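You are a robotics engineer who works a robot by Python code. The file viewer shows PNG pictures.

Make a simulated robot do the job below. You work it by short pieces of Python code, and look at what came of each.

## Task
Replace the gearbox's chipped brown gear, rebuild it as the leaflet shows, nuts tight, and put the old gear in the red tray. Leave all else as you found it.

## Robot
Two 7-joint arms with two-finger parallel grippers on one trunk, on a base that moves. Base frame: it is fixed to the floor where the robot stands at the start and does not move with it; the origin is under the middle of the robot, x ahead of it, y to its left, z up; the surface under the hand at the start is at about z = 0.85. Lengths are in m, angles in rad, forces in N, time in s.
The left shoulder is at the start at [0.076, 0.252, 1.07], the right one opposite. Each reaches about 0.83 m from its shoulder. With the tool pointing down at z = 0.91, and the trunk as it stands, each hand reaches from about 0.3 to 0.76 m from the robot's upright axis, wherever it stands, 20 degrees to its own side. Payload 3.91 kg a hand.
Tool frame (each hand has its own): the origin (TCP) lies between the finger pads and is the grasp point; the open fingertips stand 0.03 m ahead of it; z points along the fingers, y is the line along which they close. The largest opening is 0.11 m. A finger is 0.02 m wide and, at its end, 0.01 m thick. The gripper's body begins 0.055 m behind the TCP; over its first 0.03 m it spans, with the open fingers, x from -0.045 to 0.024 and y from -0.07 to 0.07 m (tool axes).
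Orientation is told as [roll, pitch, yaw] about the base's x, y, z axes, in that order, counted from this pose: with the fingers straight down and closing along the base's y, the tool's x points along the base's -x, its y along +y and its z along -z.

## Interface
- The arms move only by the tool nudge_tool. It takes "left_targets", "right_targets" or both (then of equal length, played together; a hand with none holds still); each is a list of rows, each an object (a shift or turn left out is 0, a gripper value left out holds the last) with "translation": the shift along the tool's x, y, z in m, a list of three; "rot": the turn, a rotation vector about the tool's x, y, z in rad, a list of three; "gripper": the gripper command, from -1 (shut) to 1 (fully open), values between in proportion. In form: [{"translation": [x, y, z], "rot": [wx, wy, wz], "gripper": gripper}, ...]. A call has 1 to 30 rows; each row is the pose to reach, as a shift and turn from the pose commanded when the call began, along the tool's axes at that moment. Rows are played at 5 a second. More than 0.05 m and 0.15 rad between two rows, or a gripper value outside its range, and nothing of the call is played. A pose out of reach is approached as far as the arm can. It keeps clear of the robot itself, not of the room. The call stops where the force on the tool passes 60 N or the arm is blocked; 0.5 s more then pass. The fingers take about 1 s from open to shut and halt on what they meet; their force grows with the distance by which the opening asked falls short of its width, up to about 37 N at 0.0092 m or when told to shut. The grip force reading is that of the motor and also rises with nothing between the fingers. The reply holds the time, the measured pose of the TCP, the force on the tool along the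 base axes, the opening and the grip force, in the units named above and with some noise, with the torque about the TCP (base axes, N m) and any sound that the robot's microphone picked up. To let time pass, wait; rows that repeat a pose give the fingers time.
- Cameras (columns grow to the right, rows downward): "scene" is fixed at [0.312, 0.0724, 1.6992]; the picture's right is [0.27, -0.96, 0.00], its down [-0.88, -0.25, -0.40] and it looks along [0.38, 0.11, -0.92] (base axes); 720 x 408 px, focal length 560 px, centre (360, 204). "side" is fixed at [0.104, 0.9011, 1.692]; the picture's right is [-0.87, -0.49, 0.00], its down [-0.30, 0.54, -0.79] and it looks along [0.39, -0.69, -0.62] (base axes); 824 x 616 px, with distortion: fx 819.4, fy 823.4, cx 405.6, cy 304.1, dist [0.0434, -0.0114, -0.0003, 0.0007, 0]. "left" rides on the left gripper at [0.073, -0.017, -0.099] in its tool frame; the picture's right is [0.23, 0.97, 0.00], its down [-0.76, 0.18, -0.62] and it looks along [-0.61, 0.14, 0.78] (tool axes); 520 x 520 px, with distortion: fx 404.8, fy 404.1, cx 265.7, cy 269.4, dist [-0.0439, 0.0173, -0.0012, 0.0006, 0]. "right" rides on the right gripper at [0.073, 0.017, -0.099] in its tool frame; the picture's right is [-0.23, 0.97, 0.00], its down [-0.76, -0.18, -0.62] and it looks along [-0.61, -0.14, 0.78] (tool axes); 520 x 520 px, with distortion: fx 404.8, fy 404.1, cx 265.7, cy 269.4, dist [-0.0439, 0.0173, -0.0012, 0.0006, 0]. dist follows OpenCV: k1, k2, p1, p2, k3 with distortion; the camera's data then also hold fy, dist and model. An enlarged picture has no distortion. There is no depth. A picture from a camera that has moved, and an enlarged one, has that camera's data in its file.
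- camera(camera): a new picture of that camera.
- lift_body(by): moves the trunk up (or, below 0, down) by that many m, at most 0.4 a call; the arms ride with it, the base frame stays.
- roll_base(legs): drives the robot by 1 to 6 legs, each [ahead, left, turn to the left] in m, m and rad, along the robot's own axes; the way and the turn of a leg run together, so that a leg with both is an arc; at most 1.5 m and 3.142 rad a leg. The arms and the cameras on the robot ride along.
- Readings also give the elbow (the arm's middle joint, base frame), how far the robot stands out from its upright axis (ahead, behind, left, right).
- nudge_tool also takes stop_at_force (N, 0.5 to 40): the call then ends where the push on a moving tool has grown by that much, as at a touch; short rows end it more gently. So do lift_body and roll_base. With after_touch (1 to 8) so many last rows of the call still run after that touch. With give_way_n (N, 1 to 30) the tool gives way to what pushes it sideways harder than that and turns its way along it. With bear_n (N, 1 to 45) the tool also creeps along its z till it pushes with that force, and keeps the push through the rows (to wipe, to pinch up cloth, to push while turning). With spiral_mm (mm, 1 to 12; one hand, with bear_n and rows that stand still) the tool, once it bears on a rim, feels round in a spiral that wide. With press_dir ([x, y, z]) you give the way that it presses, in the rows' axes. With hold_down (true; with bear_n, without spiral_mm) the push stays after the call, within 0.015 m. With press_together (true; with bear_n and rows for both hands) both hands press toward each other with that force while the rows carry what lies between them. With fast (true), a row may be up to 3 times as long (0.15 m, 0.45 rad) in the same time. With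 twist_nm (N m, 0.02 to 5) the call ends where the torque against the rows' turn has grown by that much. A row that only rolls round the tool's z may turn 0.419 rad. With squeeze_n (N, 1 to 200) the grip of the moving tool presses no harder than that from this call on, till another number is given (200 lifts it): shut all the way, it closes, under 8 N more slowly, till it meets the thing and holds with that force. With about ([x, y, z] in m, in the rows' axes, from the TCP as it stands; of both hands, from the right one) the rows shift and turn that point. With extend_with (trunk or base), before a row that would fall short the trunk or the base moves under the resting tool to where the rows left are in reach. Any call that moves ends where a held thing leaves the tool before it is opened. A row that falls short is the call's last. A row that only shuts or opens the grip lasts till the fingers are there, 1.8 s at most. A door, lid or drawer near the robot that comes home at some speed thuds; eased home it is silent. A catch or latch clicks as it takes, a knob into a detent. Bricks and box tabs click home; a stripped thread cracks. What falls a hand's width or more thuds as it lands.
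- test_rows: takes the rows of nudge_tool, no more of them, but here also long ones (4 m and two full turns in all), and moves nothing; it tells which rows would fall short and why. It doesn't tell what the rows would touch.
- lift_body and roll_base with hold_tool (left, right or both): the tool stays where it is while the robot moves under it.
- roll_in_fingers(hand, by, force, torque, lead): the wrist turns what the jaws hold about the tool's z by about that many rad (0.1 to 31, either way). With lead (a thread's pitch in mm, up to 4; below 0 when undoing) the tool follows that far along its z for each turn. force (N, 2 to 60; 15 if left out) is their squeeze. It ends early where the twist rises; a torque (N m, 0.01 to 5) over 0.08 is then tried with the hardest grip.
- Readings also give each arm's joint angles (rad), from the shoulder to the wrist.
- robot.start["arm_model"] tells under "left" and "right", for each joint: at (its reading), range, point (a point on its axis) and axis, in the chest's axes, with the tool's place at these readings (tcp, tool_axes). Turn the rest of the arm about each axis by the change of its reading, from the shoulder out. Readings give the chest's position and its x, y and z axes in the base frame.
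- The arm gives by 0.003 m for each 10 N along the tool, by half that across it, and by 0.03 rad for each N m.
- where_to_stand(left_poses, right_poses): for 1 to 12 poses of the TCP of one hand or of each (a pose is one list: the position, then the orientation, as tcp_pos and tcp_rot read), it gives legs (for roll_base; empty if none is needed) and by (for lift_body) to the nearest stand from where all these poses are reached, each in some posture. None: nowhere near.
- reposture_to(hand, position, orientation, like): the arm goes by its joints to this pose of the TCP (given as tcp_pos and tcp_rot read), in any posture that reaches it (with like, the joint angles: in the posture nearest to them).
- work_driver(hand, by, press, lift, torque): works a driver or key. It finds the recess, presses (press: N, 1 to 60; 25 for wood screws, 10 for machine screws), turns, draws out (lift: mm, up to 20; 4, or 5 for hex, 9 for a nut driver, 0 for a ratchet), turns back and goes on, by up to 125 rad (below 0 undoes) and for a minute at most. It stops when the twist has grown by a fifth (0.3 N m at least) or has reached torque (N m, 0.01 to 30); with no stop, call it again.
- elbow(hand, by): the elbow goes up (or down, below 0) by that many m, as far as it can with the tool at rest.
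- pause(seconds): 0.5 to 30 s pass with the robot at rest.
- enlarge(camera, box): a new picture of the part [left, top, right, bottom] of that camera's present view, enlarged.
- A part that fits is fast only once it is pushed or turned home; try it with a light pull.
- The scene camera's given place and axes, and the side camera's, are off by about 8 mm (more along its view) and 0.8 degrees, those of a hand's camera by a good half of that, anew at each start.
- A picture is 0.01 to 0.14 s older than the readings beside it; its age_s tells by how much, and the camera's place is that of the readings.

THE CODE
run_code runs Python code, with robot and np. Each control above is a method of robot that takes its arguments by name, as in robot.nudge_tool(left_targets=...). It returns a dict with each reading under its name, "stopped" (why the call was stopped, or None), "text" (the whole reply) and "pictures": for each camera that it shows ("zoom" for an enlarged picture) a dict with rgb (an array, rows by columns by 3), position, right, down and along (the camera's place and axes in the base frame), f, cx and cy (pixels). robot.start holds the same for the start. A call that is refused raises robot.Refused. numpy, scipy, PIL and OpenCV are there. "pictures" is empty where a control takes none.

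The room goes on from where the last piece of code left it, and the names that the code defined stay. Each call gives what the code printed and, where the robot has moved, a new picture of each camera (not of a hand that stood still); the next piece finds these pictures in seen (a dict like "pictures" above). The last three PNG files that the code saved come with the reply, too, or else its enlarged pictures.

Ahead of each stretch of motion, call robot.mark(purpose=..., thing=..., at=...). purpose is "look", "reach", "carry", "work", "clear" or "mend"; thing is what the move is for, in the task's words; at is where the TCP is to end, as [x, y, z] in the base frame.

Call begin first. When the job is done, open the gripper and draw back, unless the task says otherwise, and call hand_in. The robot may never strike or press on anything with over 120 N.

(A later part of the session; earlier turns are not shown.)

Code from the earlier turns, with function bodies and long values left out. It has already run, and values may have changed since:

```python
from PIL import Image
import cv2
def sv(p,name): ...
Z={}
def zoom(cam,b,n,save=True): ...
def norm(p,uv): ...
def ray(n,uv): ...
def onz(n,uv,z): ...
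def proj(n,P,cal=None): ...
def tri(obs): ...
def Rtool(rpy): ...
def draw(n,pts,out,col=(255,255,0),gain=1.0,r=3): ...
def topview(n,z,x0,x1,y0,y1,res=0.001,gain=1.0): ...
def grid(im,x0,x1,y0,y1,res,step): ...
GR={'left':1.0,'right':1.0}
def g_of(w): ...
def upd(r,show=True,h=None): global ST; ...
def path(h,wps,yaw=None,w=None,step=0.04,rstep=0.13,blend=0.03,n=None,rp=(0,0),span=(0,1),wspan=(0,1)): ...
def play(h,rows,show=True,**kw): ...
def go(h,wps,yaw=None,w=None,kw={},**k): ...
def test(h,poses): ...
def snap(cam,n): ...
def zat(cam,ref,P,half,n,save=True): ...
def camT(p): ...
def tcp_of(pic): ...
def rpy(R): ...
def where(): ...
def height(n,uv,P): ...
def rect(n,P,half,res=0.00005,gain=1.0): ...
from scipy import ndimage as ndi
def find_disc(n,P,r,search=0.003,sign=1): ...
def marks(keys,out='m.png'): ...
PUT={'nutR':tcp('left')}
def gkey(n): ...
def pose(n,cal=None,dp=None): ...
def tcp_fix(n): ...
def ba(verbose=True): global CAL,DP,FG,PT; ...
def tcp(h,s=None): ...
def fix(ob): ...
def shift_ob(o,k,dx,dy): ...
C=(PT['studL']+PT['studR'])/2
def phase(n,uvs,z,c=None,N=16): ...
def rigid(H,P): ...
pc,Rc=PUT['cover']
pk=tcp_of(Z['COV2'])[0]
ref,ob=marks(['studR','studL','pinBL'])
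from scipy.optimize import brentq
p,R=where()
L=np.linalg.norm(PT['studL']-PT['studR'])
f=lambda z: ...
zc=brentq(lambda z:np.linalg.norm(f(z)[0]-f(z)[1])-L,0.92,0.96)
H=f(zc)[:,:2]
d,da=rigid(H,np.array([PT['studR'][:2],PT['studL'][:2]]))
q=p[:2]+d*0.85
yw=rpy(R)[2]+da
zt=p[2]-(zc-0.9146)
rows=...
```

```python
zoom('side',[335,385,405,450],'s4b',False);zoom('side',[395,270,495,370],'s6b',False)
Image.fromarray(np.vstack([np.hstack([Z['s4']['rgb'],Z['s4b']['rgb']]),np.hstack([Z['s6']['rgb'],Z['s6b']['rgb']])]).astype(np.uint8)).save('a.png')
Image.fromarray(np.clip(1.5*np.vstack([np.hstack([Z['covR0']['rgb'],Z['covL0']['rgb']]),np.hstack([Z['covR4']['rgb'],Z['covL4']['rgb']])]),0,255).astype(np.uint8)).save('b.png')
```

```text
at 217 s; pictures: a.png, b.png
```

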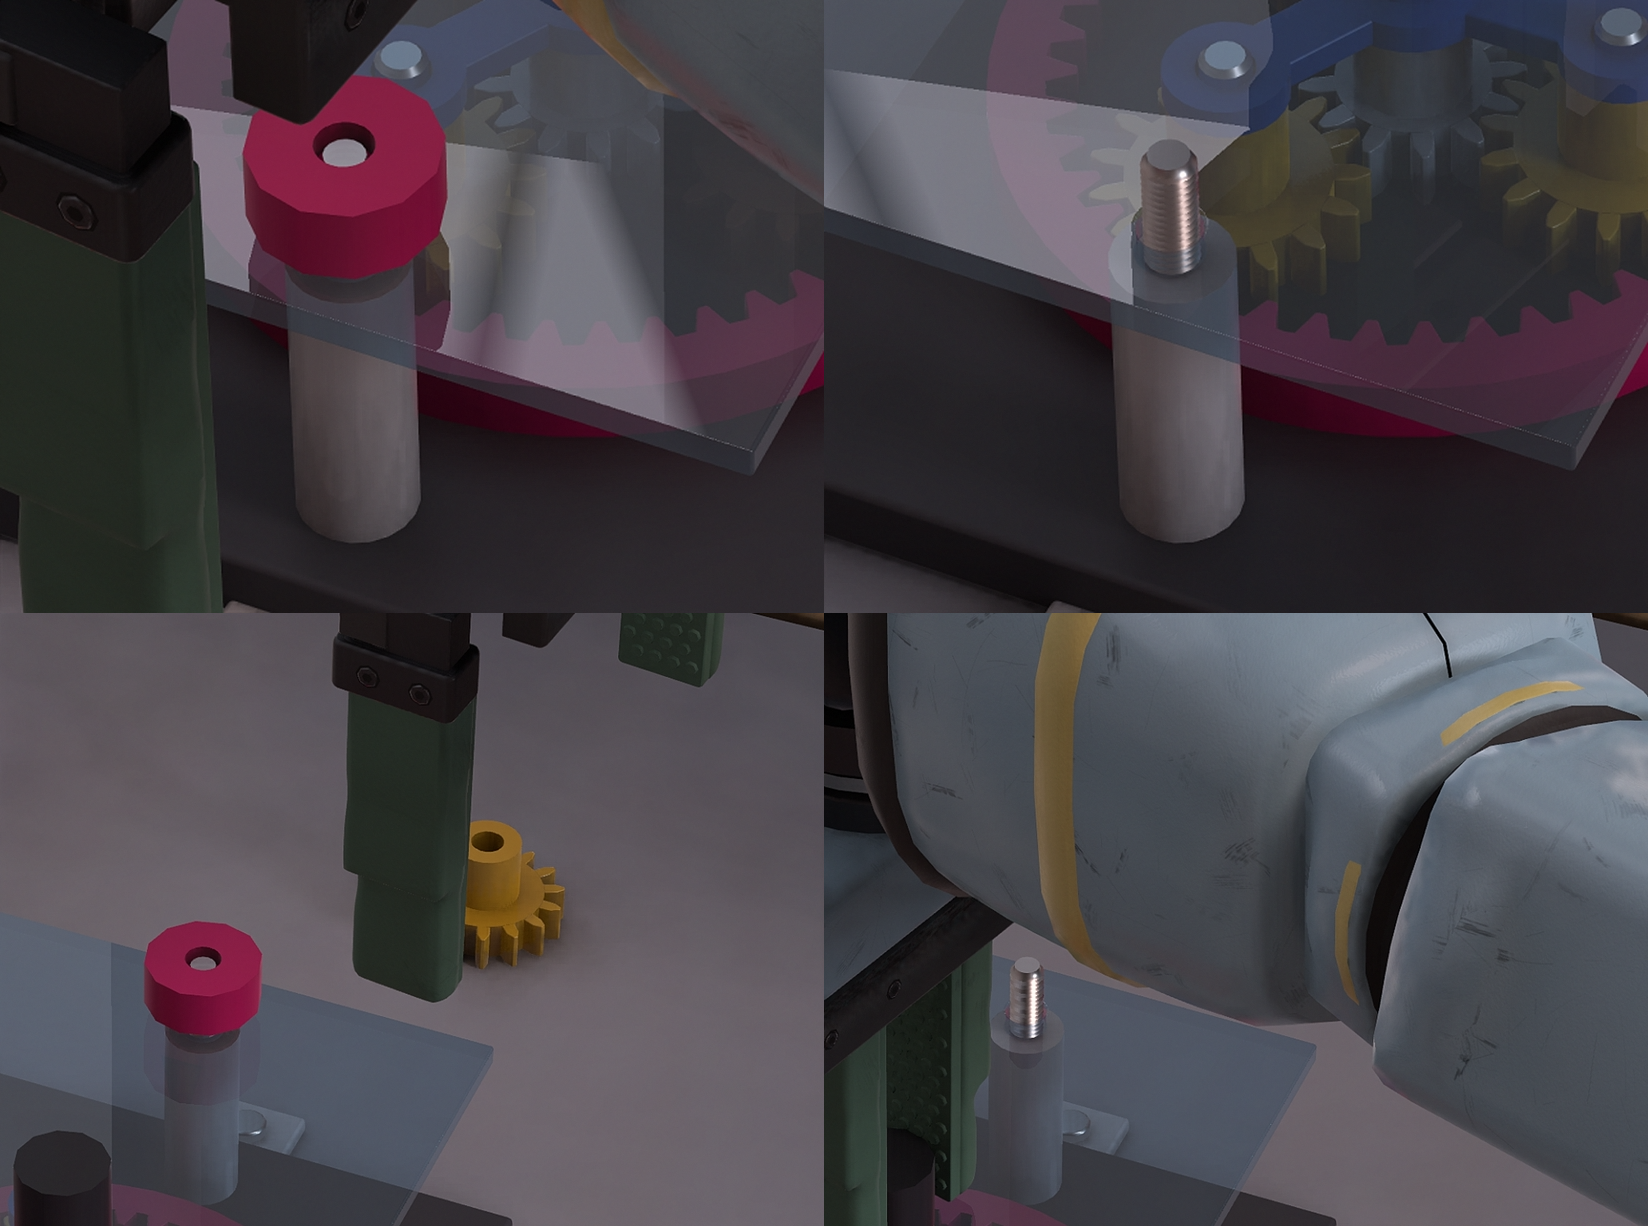

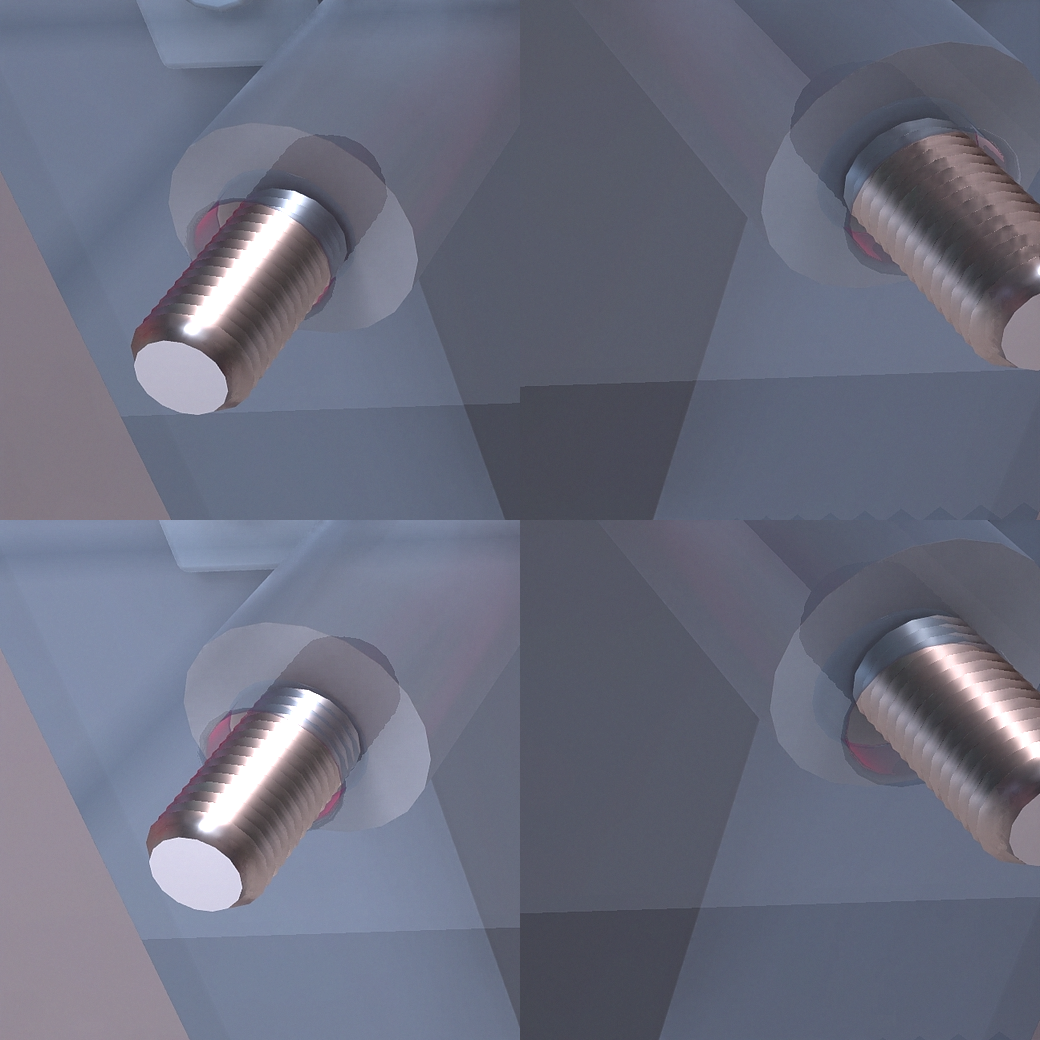

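```python
def nutfit(n,P,search=0.004):
    res=0.0001; half=0.022
    im=rect(n,P,half,res).astype(np.float32); g=ndi.gaussian_filter(im[...,0]-im[...,1],1.2)
    gy,gx=np.gradient(g); m=np.sqrt(np.hypot(gx,gy))
    def pts(x,y,a):
        V=np.array([[0.014*np.cos(a+k*np.pi/6),0.014*np.sin(a+k*np.pi/6)] for k in range(13)])
        E=np.vstack([V[k]+(V[k+1]-V[k])*t for k in range(12) for t in np.linspace(0,1,8,endpoint=False)]+[0.00425*np.array([[np.cos(t),np.sin(t)] for t in np.linspace(0,6.28,60)])])
        return np.array([(half-E[:,0]-x)/res,(half-E[:,1]-y)/res])
    best=(-1,)
    for a in np.radians(np.arange(0,30,1.5)):
        E=pts(0,0,a); s=np.arange(-search,search,0.0002); X,Y=np.meshgrid(s,s,indexing='ij')
        sc=ndi.map_coordinates(m,[E[0][None,None]-X[...,None]/res,E[1][None,None]-Y[...,None]/res],order=1).mean(-1)
        i,j=np.unravel_index(sc.argmax(),sc.shape)
        if sc[i,j]>best[0]: best=(sc[i,j],s[i],s[j],a)
    v=np.clip(im*1.5,0,255).astype(np.uint8)
    for r_,c_ in pts(*best[1:]).T: cv2.circle(v,(int(round(c_)),int(round(r_))),1,(0,255,0),-1)
    return np.array(P)+[best[1],best[2],0],best[3],v
snap('scene','SC');vs=[];NUT={}
for k in('nutL','nutR'):
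    P=np.r_[PUT[k][0][:2],0.866]; zat('scene','SC',P,34,'z'+k,False); Q,a,v=nutfit('z'+k,P); vs.append(v); NUT[k]=(Q,a); print(k,Q,np.degrees(a))
Image.fromarray(np.hstack(vs)).save('a.png')
def flat_yaw(a,near): return near+((a+np.pi/12-near+np.pi/12)%(np.pi/6)-np.pi/12)
Q,a=NUT['nutL']; yw=flat_yaw(a,0.5); print(yw)
assert np.linalg.norm(Q[:2]-PUT['nutL'][0][:2])<0.003
robot.mark(purpose='clear',thing='gearbox cover',at=[C[0],C[1],0.99])
play('left',[{'gripper':g_of(0.036),'translation':[0,0,-0.001]}],show=False)
robot.mark(purpose='reach',thing='left nut',at=[Q[0],Q[1],0.8865])
p,_=tcp('left')
go('left',[[p[0],p[1],0.995],[Q[0],Q[1],0.99],[Q[0],Q[1],0.889]],yaw=yw,w=0.042,blend=0.025,span=(0.15,0.8),wspan=(0.15,0.6))
where()
snap('left','NL0');zoom('left',[190,130,370,310],'nl0',False)
Q2,a2,v=nutfit('nl0',Q);Image.fromarray(v).save('b.png'); dn=Q2-tcp_of(Z['nl0'])[0]; print(dn,np.degrees(a2),flat_yaw(a2,yw))
```

```text
nutL [0.4136 0.2142 0.866 ] 25.5
nutR [0.4275 0.1133 0.866 ] 1.5000000000000002
0.7068583470577035
left t 221.6 pos [0.4142, 0.2128, 0.8885] rot [0.0, 0.001, 0.711] F [-0.5, 0.6, 1.1] M [0.01, 0.0, 0.02] w 0.0422 gf 0.0 q [-0.283, 1.7, 0.824, 2.032, 1.641, -1.515, 1.264]
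  stopped: None | ["left joints allow a turn about the tool's z of: [4.189, -1.745]"]
TCP [0.4135 0.2131 0.889 ] [0.0006 0.0027 0.7109]
[ 0.0004  0.0007 -0.0233] 25.5 0.7068583470577035
at 222 s; pictures: scene, left, side, a.png, b.png
```

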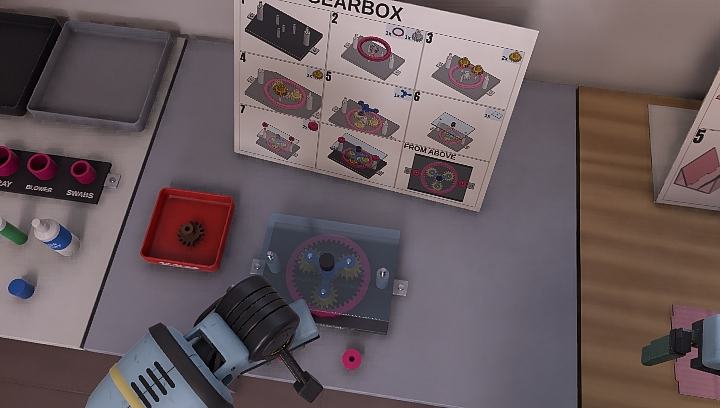

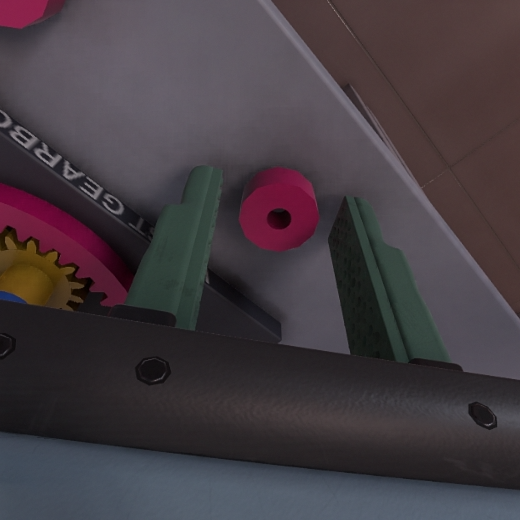

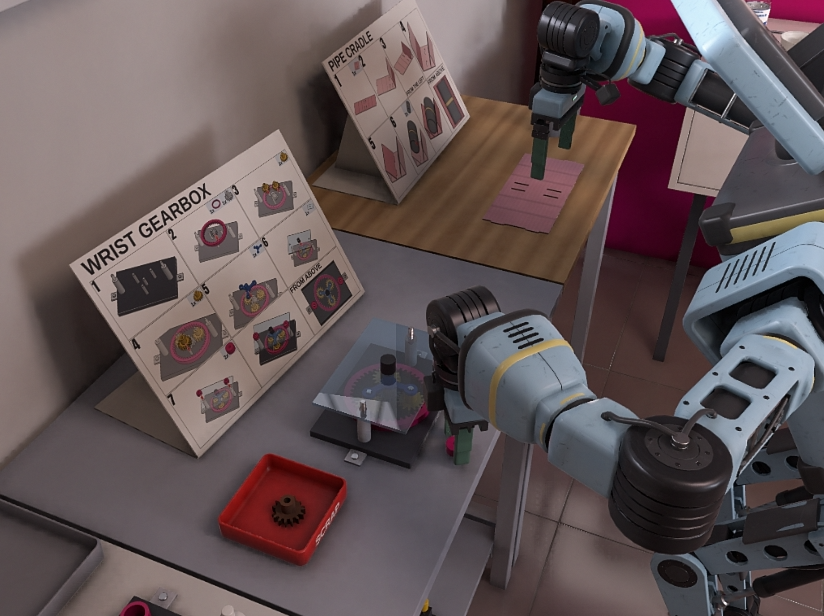

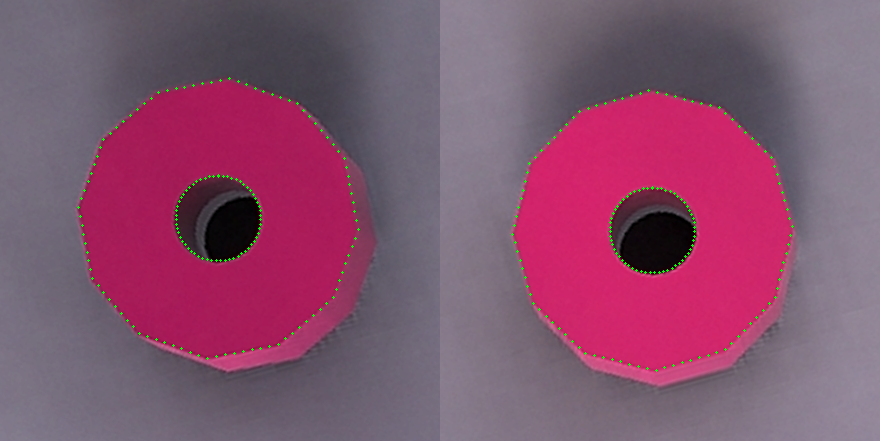

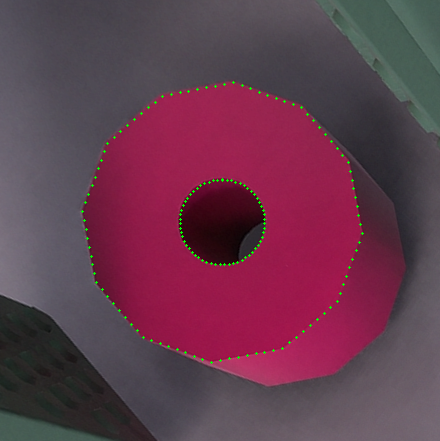

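```python
p,_=tcp('left')
rows=path('left',[p+[dn[0]*0.7,dn[1]*0.7,-0.0025]],n=1); rows[0]['gripper']=g_of(0.035); rows.append({**rows[0],'gripper':-1.0})
play('left',rows,squeeze_n=30)
SL=PT['studL']
robot.mark(purpose='carry',thing='left nut',at=[SL[0],SL[1],0.959])
p,Rg=where(); hz=p[2]-0.866
go('left',[[p[0],p[1],0.995],[SL[0],SL[1],0.997],[SL[0]+0.0003,SL[1],0.9735]],yaw=0.15,blend=0.022,step=0.035,span=(0.15,0.85))
where()
snap('left','NL1');zoom('left',[190,130,370,310],'nl1',False);zoom('side',[325,365,405,425],'snl1')
ref,ob=marks(['pinN','pinBL'])
Q2,a2,v=nutfit('nl1',tcp_of(Z['nl1'])[0]-[0,0,hz]);Image.fromarray(v).save('b.png'); print(hz,Q2-tcp_of(Z['nl1'])[0])
```

```text
left t 222.6 pos [0.4144, 0.2147, 0.8871] rot [0.0, 0.001, 0.711] F [0.4, 0.9, 0.3] M [-0.01, 0.03, 0.0] w 0.0269 gf 29.2 q [-0.284, 1.7, 0.82, 2.026, 1.637, -1.511, 1.258]
  stopped: None | ["left joints allow a turn about the tool's z of: [4.189, -1.745]"]
TCP [0.4141 0.2146 0.8876] [-0.0001  0.0027  0.7096]
left t 224.9 pos [0.5268, 0.2639, 0.9718] rot [-0.001, 0.001, 0.149] F [-0.9, -0.1, -0.2] M [0.01, 0.01, -0.01] w 0.0269 gf 29.1 q [-0.389, 2.026, 0.972, 1.44, 1.833, -1.58, 0.393]
  stopped: None | ["left joints allow a turn about the tool's z of: [3.316, -2.618]"]
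TCP [0.5268 0.2638 0.972 ] [-0.0024  0.0004  0.1495]
pinN off mm [-0.15  0.05] score 0.59
pinBL off mm [-0.3   0.15] score 0.7
0.021550982382569916 [-0.0002 -0.0002 -0.0216]
at 225 s; pictures: scene, left, side, snl1.png, m.png, b.png
```

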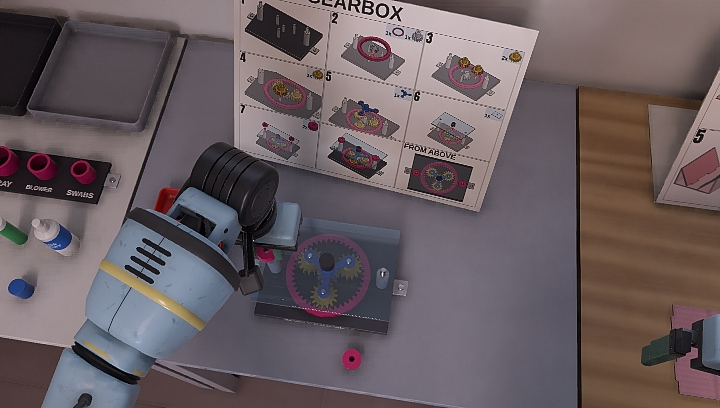

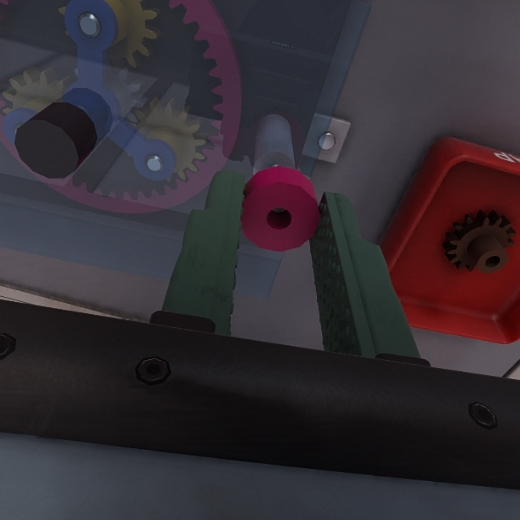

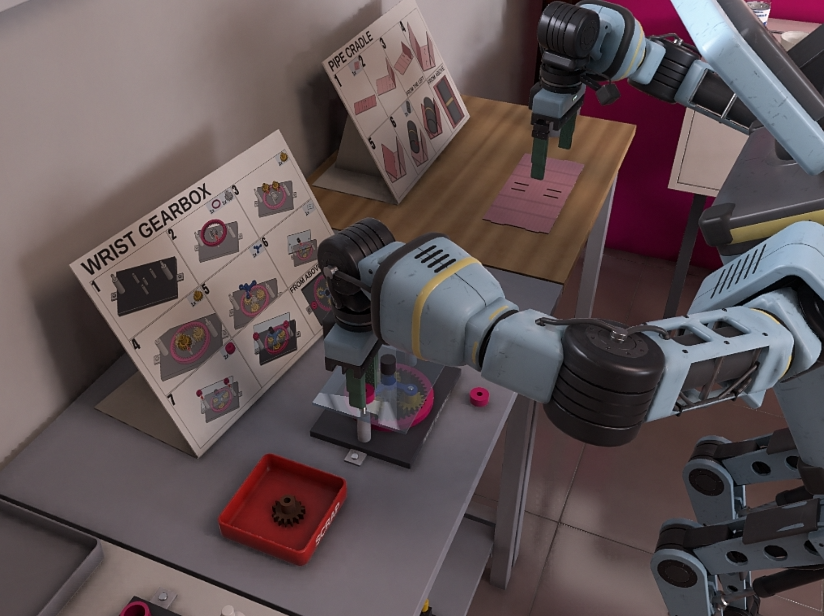

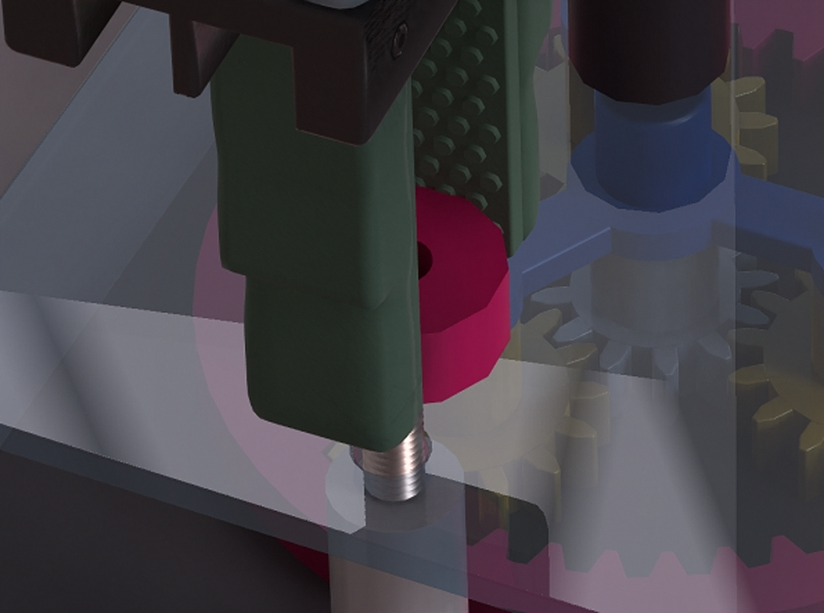

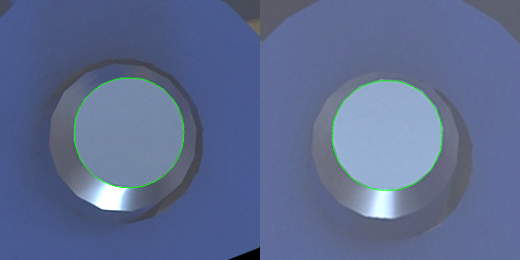

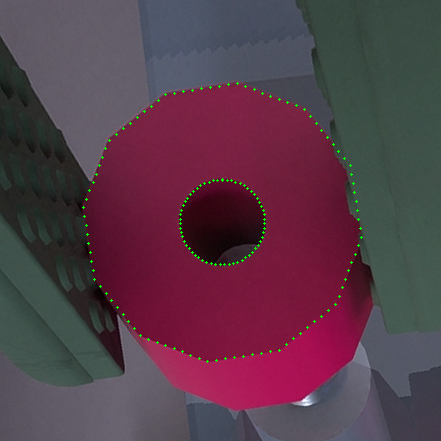

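```python
off=(Q2-tcp_of(Z['nl1'])[0])[:2]
fix(ob);p,R=where()
d=SL[:2]-(p[:2]+off); print(d)
go('left',[[*(p[:2]+0.85*d),p[2]-0.002]],n=2)
ref,ob=marks(['pinN','pinBL']);fix(ob);p,R=where()
d=SL[:2]-(p[:2]+off); print('left over',d)
if np.linalg.norm(d)<0.0013:
    q=p[:2]+0.7*d; rows=[]
    for z in np.arange(p[2]-0.002,0.952,-0.003): rows+=path('left',[[*q,z]],n=1)
    play('left',rows,stop_at_force=5)
    ref,ob=marks(['pinN','pinBL']);fix(ob);p,R=where(); print('nut top',p[2]-hz,SL[:2]-(p[:2]+off))
    zoom('left',[190,130,370,310],'nl2');zoom('side',[325,365,405,425],'snl2')
```

```text
fix [ 0.0002 -0.0001  0.0001  0.0001 -0.0003 -0.0005] res [ 0.3374 -0.1606 -0.4803  0.2558]
TCP [0.5269 0.2637 0.9723] [-0.003  -0.0002  0.1493]
[ 0.0021 -0.0007]
left t 225.6 pos [0.5295, 0.2623, 0.9709] rot [-0.003, 0.001, 0.15] F [0.4, 0.0, -0.3] M [-0.02, -0.02, 0.0] w 0.0269 gf 28.8 q [-0.394, 2.035, 0.972, 1.429, 1.838, -1.574, 0.391]
  stopped: None | ["left joints allow a turn about the tool's z of: [3.316, -2.618]"]
pinN off mm [0.45 0.1 ] score 0.57
pinBL off mm [0.35 0.15] score 0.7
fix [-0.0004 -0.0001  0.0001  0.      0.0001 -0.0005] res [ 0.1673 -0.2167 -0.2021  0.1911]
TCP [0.5299 0.2631 0.9713] [-0.003   0.0021  0.149 ]
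left over [-0.0009 -0.0001]
left t 227.5 pos [0.5298, 0.263, 0.9577] rot [-0.003, -0.001, 0.15] F [0.3, -0.5, 0.9] M [0.02, -0.02, -0.01] w 0.0269 gf 29.2 q [-0.41, 2.026, 0.96, 1.443, 1.831, -1.545, 0.394]
  stopped: stopped in row 6 (left hand): the force on the tool changed by as much as was asked; the commanded pose now lies on the row's line, as far along as the tool got | ["left joints allow a turn about the tool's z of: [3.316, -2.618]", "stopped in row 6 (left hand): the force on the tool changed by as much as was asked; the commanded pose now lies on the row's line, as far along as the tool got"]
pinN off mm [ 0.1 -1.3] score 0.58
pinBL off mm [ 0.45 -1.  ] score 0.69
fix [ 0.0002  0.0009 -0.001   0.0005 -0.0001 -0.0001] res [ 0.2417  0.2274 -0.1688 -0.3148]
TCP [0.5292 0.2631 0.9586] [-0.002   0.0013  0.1485]
nut top 0.9370670554417195 [-0.0002 -0.0001]
at 228 s; pictures: scene, left, side, m.png, nl2.png, snl2.png
```

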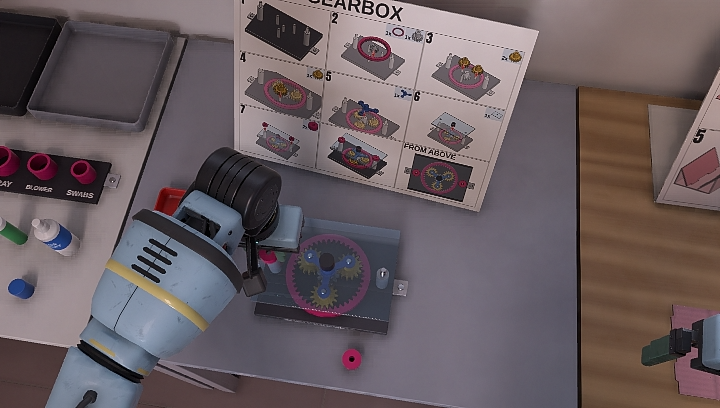

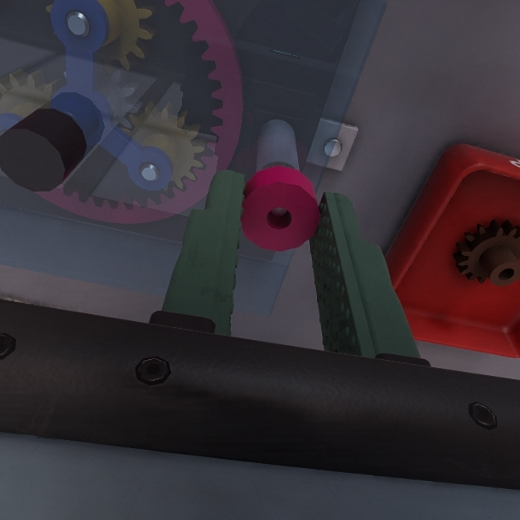

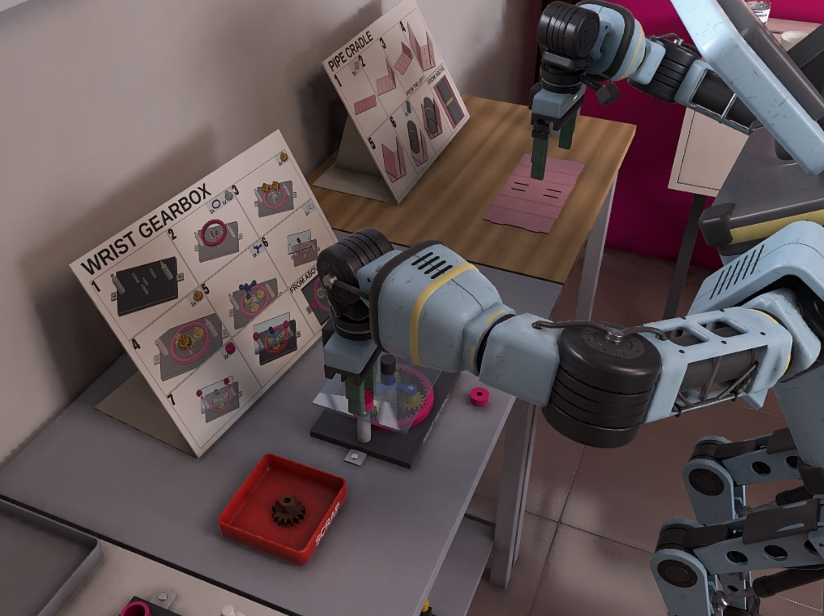

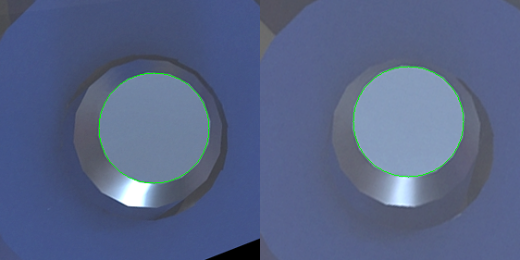

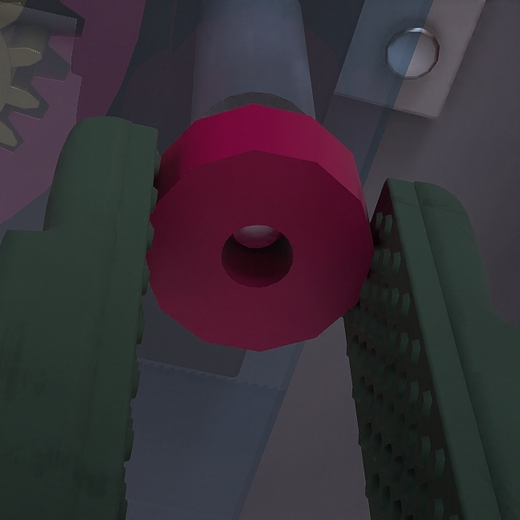

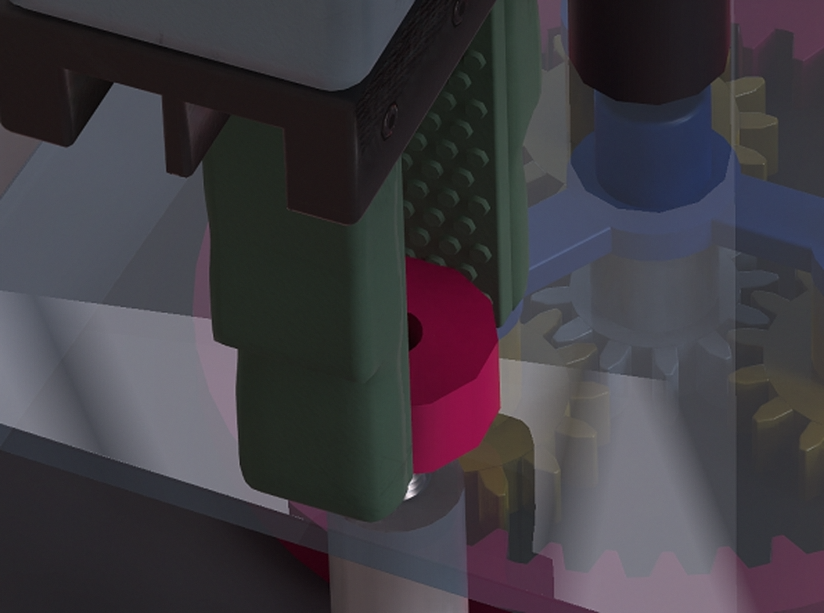

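```python
robot.mark(purpose='work',thing='left nut',at=[SL[0],SL[1],0.9535])
r=upd(robot.roll_in_fingers(hand='left',by=31,force=20,torque=0.5,lead=1.25),h='left')
where()
zoom('left',[190,130,370,310],'nl3');zoom('side',[325,365,405,425],'snl3',False)
Image.fromarray(np.hstack([Z['s12']['rgb'][150:600,150:650],Z['snl3']['rgb'][150:600,150:650]]).astype(np.uint8)).save('a.png')
```

```text
left t 295.9 pos [0.5288, 0.2622, 0.9508] rot [0.0, 0.008, -0.713] F [0.1, -0.4, -0.1] M [0.0, -0.02, 0.01] w 0.0422 gf 0.1 q [-0.204, 2.14, 0.581, 1.449, 2.005, -1.384, -0.518]
  stopped: the twist at the wrist rose to the torque asked for | ['fingers rolled: 26.896', 'strokes: 12', 'stopped: the twist at the wrist rose to the torque asked for']
TCP [0.5283 0.2623 0.9513] [-0.0009  0.0104 -0.7133]
at 296 s; pictures: scene, left, side, nl3.png, a.png
```

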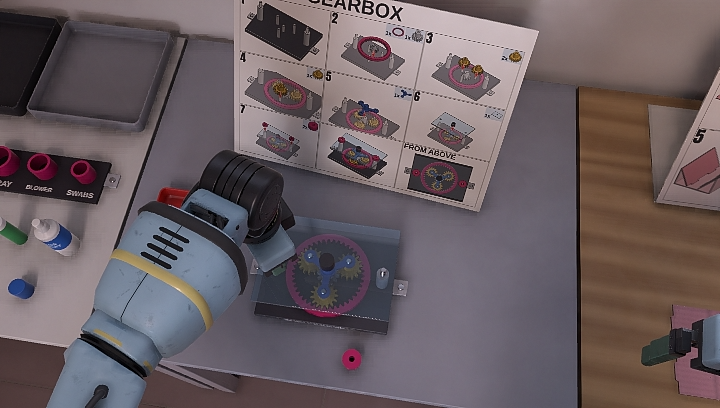

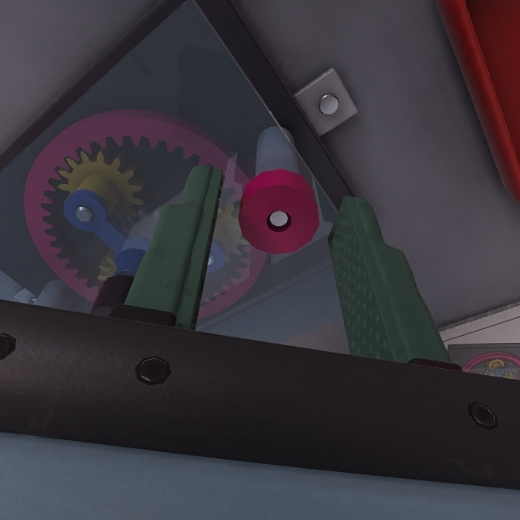

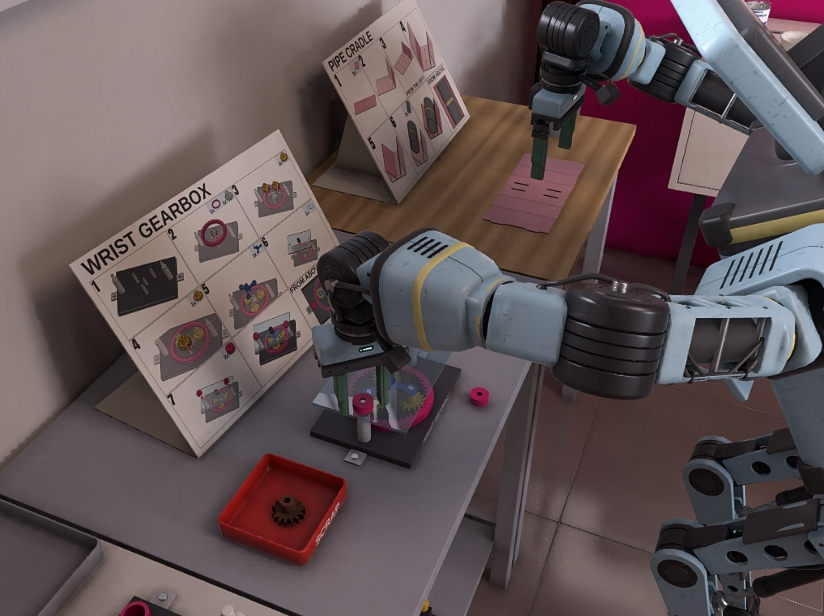

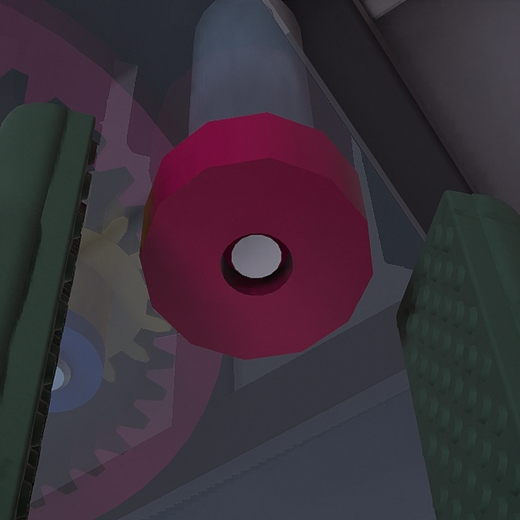

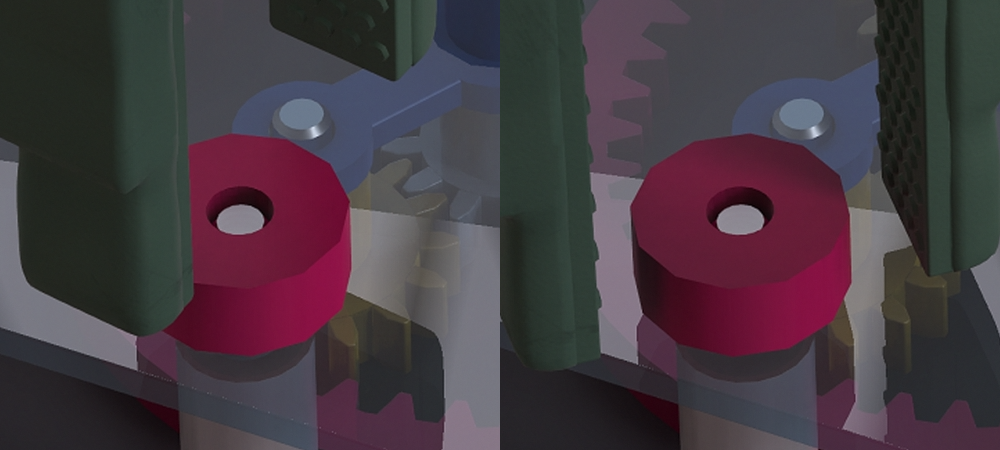

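```python
GR['left']=g_of(0.042)
Q,a=NUT['nutR']; yw=flat_yaw(a,0.15); print(yw)
robot.mark(purpose='reach',thing='right nut',at=[Q[0],Q[1],0.8865])
p,_=tcp('left')
go('left',[[p[0],p[1],0.998],[Q[0],Q[1],0.99],[Q[0],Q[1],0.888]],yaw=yw,blend=0.025,span=(0.12,0.8))
where()
snap('left','NR0');zoom('left',[190,130,370,310],'nr0',False)
Q2,a2,v=nutfit('nr0',Q);Image.fromarray(v).save('b.png'); dn=Q2-tcp_of(Z['nr0'])[0]; print(dn,np.degrees(a2),flat_yaw(a2,yw))
```

```text
0.28797932657906433
left t 299.2 pos [0.4286, 0.1131, 0.8879] rot [0.0, 0.005, 0.283] F [-0.1, 0.2, -0.6] M [-0.02, 0.0, -0.02] w 0.0422 gf 0.0 q [-0.044, 2.197, 0.389, 2.126, 1.885, -1.066, 1.065]
  stopped: None | ["left joints allow a turn about the tool's z of: [4.014, -2.094]"]
TCP [0.428  0.1128 0.8884] [0.0008 0.0051 0.2847]
[ 0.0005  0.0003 -0.0227] 0.0 0.2617993877991494
at 299 s; pictures: scene, left, side, b.png
```

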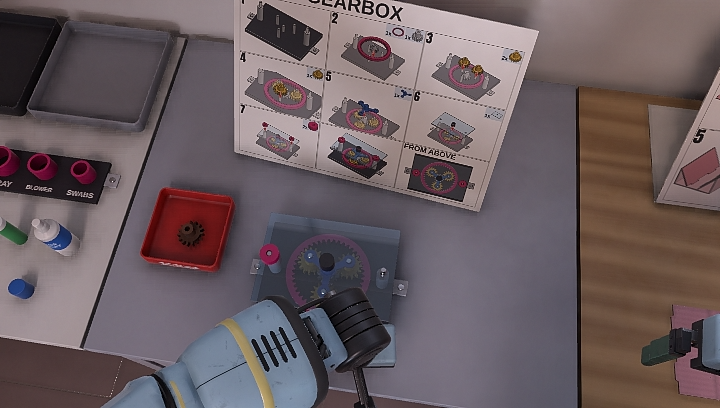

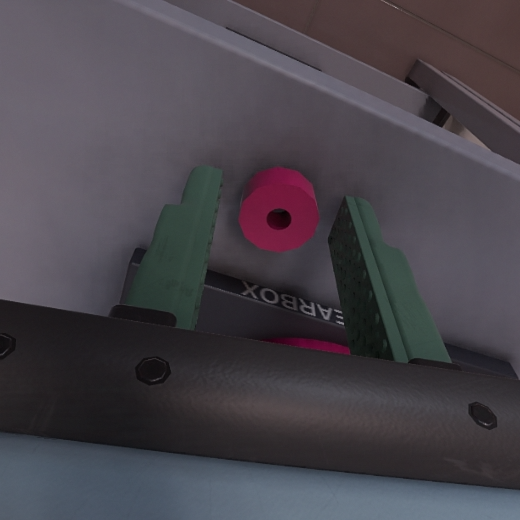

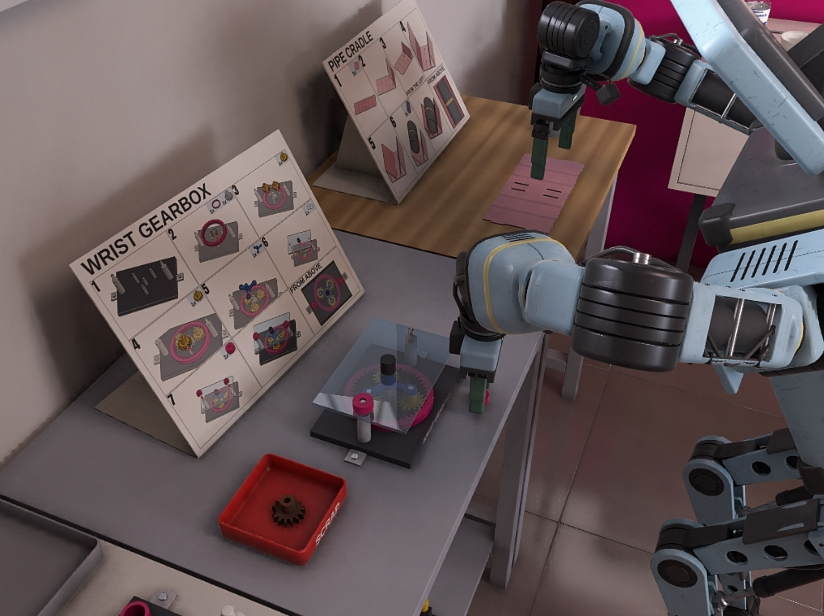

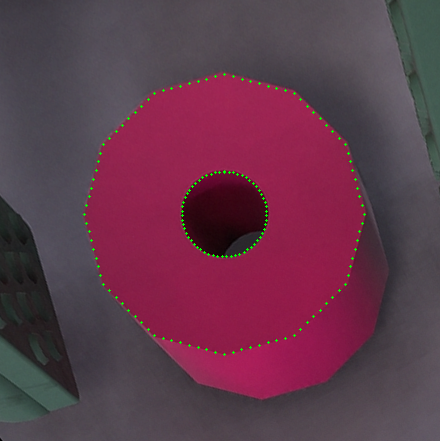

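```python
p,_=tcp('left')
rows=path('left',[p+[dn[0]*0.7,dn[1]*0.7,-0.0015]],n=1); rows[0]['gripper']=g_of(0.035); rows.append({**rows[0],'gripper':-1.0})
play('left',rows,squeeze_n=30)
SR=PT['studR']
robot.mark(purpose='carry',thing='right nut',at=[SR[0],SR[1],0.959])
p,Rg=where(); hz=p[2]-0.866
go('left',[[p[0],p[1],0.995],[SR[0],SR[1],0.997],[SR[0]+0.0003,SR[1],0.9735]],yaw=0.15,blend=0.022,step=0.035,span=(0.15,0.85))
where()
snap('left','NR1');zoom('left',[190,130,370,310],'nr1',False);zoom('side',[380,295,450,360],'snr1')
ref,ob=marks(['pinN','pinBR'])
Q2,a2,v=nutfit('nr1',tcp_of(Z['nr1'])[0]-[0,0,hz]);Image.fromarray(v).save('b.png'); print(hz,Q2-tcp_of(Z['nr1'])[0])
```

```text
left t 300.2 pos [0.4285, 0.1123, 0.8872] rot [0.001, -0.003, 0.288] F [0.0, 0.8, 0.0] M [0.01, -0.03, -0.02] w 0.0258 gf 28.0 q [-0.045, 2.197, 0.387, 2.126, 1.874, -1.059, 1.072]
  stopped: None | ["left joints allow a turn about the tool's z of: [4.014, -2.094]"]
TCP [0.4283 0.1124 0.8868] [ 0.0009 -0.0017  0.2876]
left t 302.4 pos [0.5494, 0.102, 0.9738] rot [-0.001, -0.001, 0.152] F [-0.7, -0.1, -0.2] M [0.0, 0.01, 0.0] w 0.0258 gf 28.1 q [-0.251, 2.389, 0.714, 1.599, 2.108, -1.312, 0.691]
  stopped: None | ["left joints allow a turn about the tool's z of: [3.665, -2.443]"]
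TCP [0.5486 0.103  0.9735] [-0.0005 -0.0004  0.153 ]
pinN off mm [-0.95  0.65] score 0.29
pinBR off mm [-0.85  0.5 ] score 0.7
0.02083651974970324 [-0.0008 -0.0002 -0.0208]
at 302 s; pictures: scene, left, side, snr1.png, m.png, b.png
```

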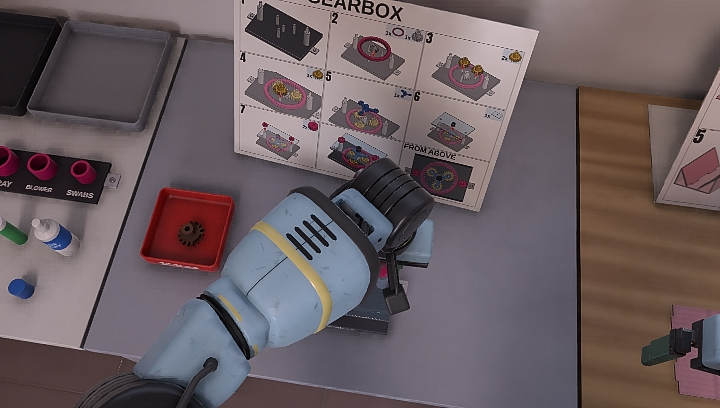

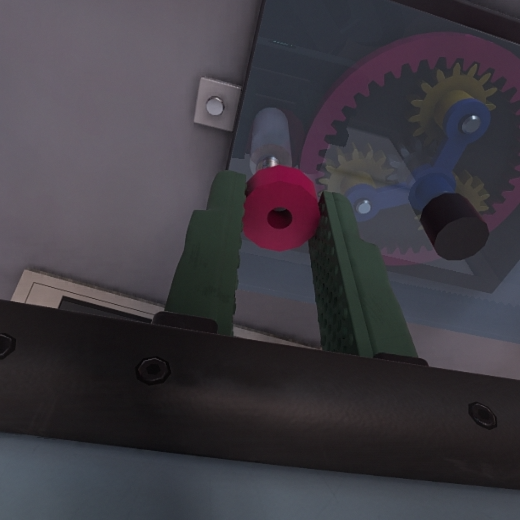

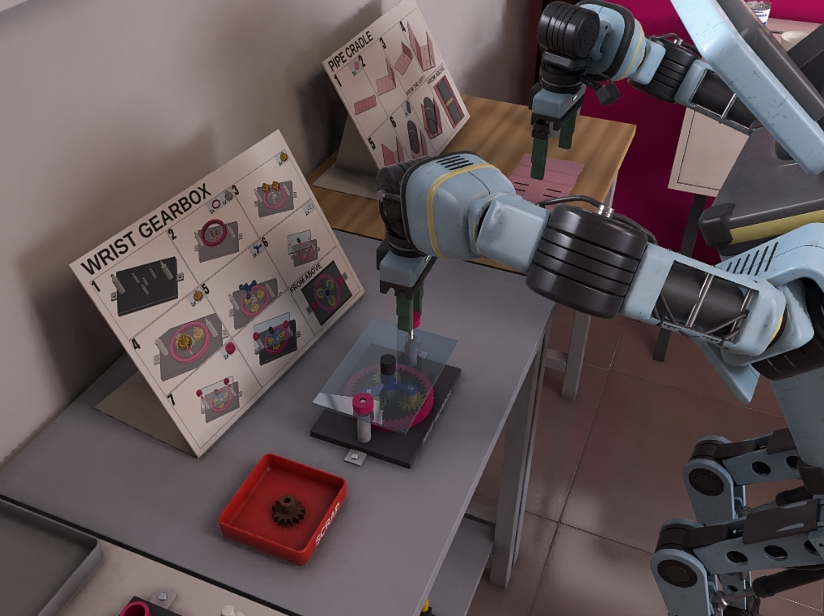

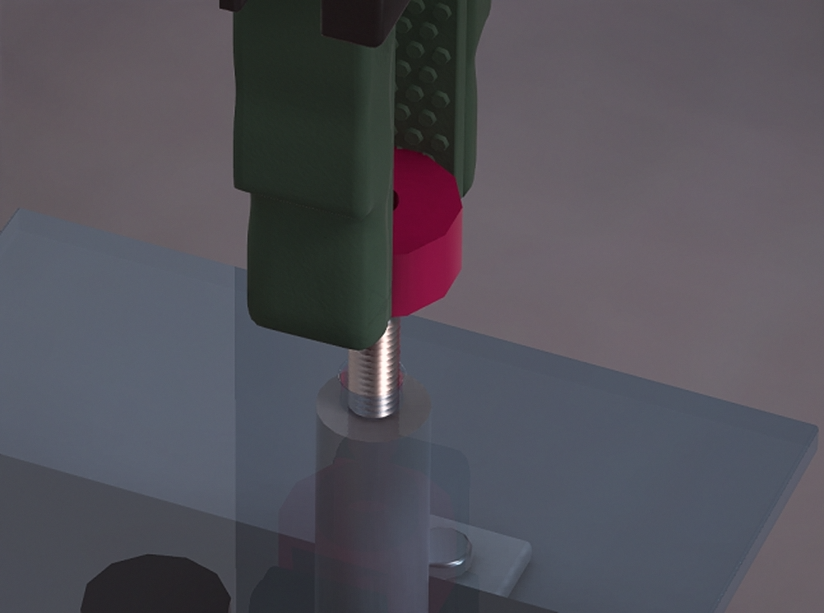

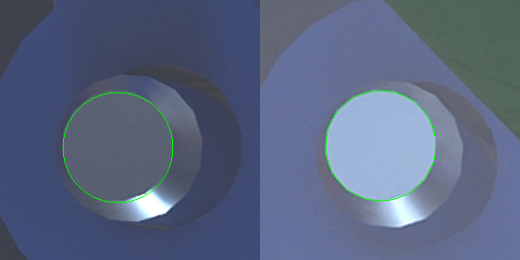

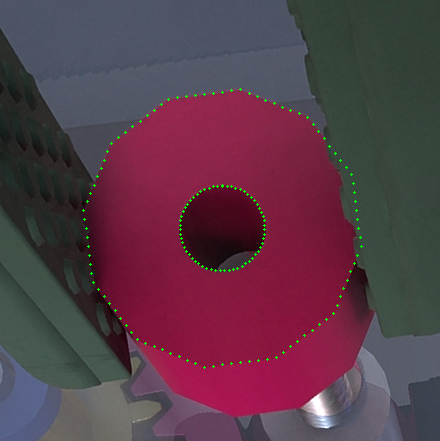

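```python
off=(Q2-tcp_of(Z['nr1'])[0])[:2]*0.75
fix(ob);p,R=where()
d=SR[:2]-(p[:2]+off); print(d)
go('left',[[*(p[:2]+0.75*d),p[2]-0.0035]],n=2)
ref,ob=marks(['pinN','pinBR']);fix(ob);p,R=where()
d=SR[:2]-(p[:2]+off); print('left over',d)
if np.linalg.norm(d)<0.0013:
    q=p[:2]+0.7*d; rows=[]
    for z in np.arange(p[2]-0.002,0.951,-0.003): rows+=path('left',[[*q,z]],n=1)
    play('left',rows,stop_at_force=5)
    ref,ob=marks(['pinN','pinBR']);fix(ob);p,R=where(); print('nut top',p[2]-hz,SR[:2]-(p[:2]+off))
    zoom('left',[190,130,370,310],'nr2');zoom('side',[380,295,450,360],'snr2')
```

```text
fix [ 0.0009 -0.0004 -0.0003 -0.0003 -0.0005  0.    ] res [-0.3612 -0.0265  0.2279  0.0797]
TCP [0.549  0.1033 0.973 ] [-0.0006 -0.0006  0.1534]
[-0.0002 -0.0032]
left t 303.2 pos [0.5497, 0.1005, 0.9696] rot [-0.001, -0.001, 0.152] F [0.5, -0.5, 0.0] M [0.0, -0.01, 0.01] w 0.0258 gf 28.4 q [-0.258, 2.395, 0.714, 1.6, 2.108, -1.306, 0.695]
  stopped: None | ["left joints allow a turn about the tool's z of: [3.84, -2.443]"]
pinN off mm [ 0.8 -0.8] score 0.29
pinBR off mm [ 0.8  -1.15] score 0.69
fix [-0.0007  0.001  -0.0001  0.0001 -0.0001  0.0009] res [-0.4699 -0.3796  1.0439  0.3406]
TCP [0.5495 0.1005 0.9706] [0.     0.0006 0.1524]
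left over [-0.0007 -0.0004]
left t 305.2 pos [0.5497, 0.0998, 0.9572] rot [-0.001, -0.003, 0.152] F [-0.4, -0.1, 0.1] M [0.02, -0.07, -0.02] w 0.0252 gf 25.7 q [-0.274, 2.391, 0.703, 1.618, 2.093, -1.274, 0.707]
  stopped: stopped in row 6 (left hand): the force on the tool changed by as much as was asked; the commanded pose now lies on the row's line, as far along as the tool got | ["left joints allow a turn about the tool's z of: [3.84, -2.443]", "stopped in row 6 (left hand): the force on the tool changed by as much as was asked; the commanded pose now lies on the row's line, as far along as the tool got"]
pinN off mm [-0.65  1.15] score 0.3
pinBR off mm [-0.35  0.9 ] score 0.68
fix [ 0.0007 -0.0005 -0.0008 -0.0005 -0.0004  0.0001] res [-0.4763 -0.0181  0.3463 -0.0027]
TCP [0.5485 0.1002 0.9575] [-0.0022 -0.0042  0.1523]
nut top 0.9366425701158589 [ 0.0003 -0.0001]
at 305 s; pictures: scene, left, side, m.png, nr2.png, snr2.png
```

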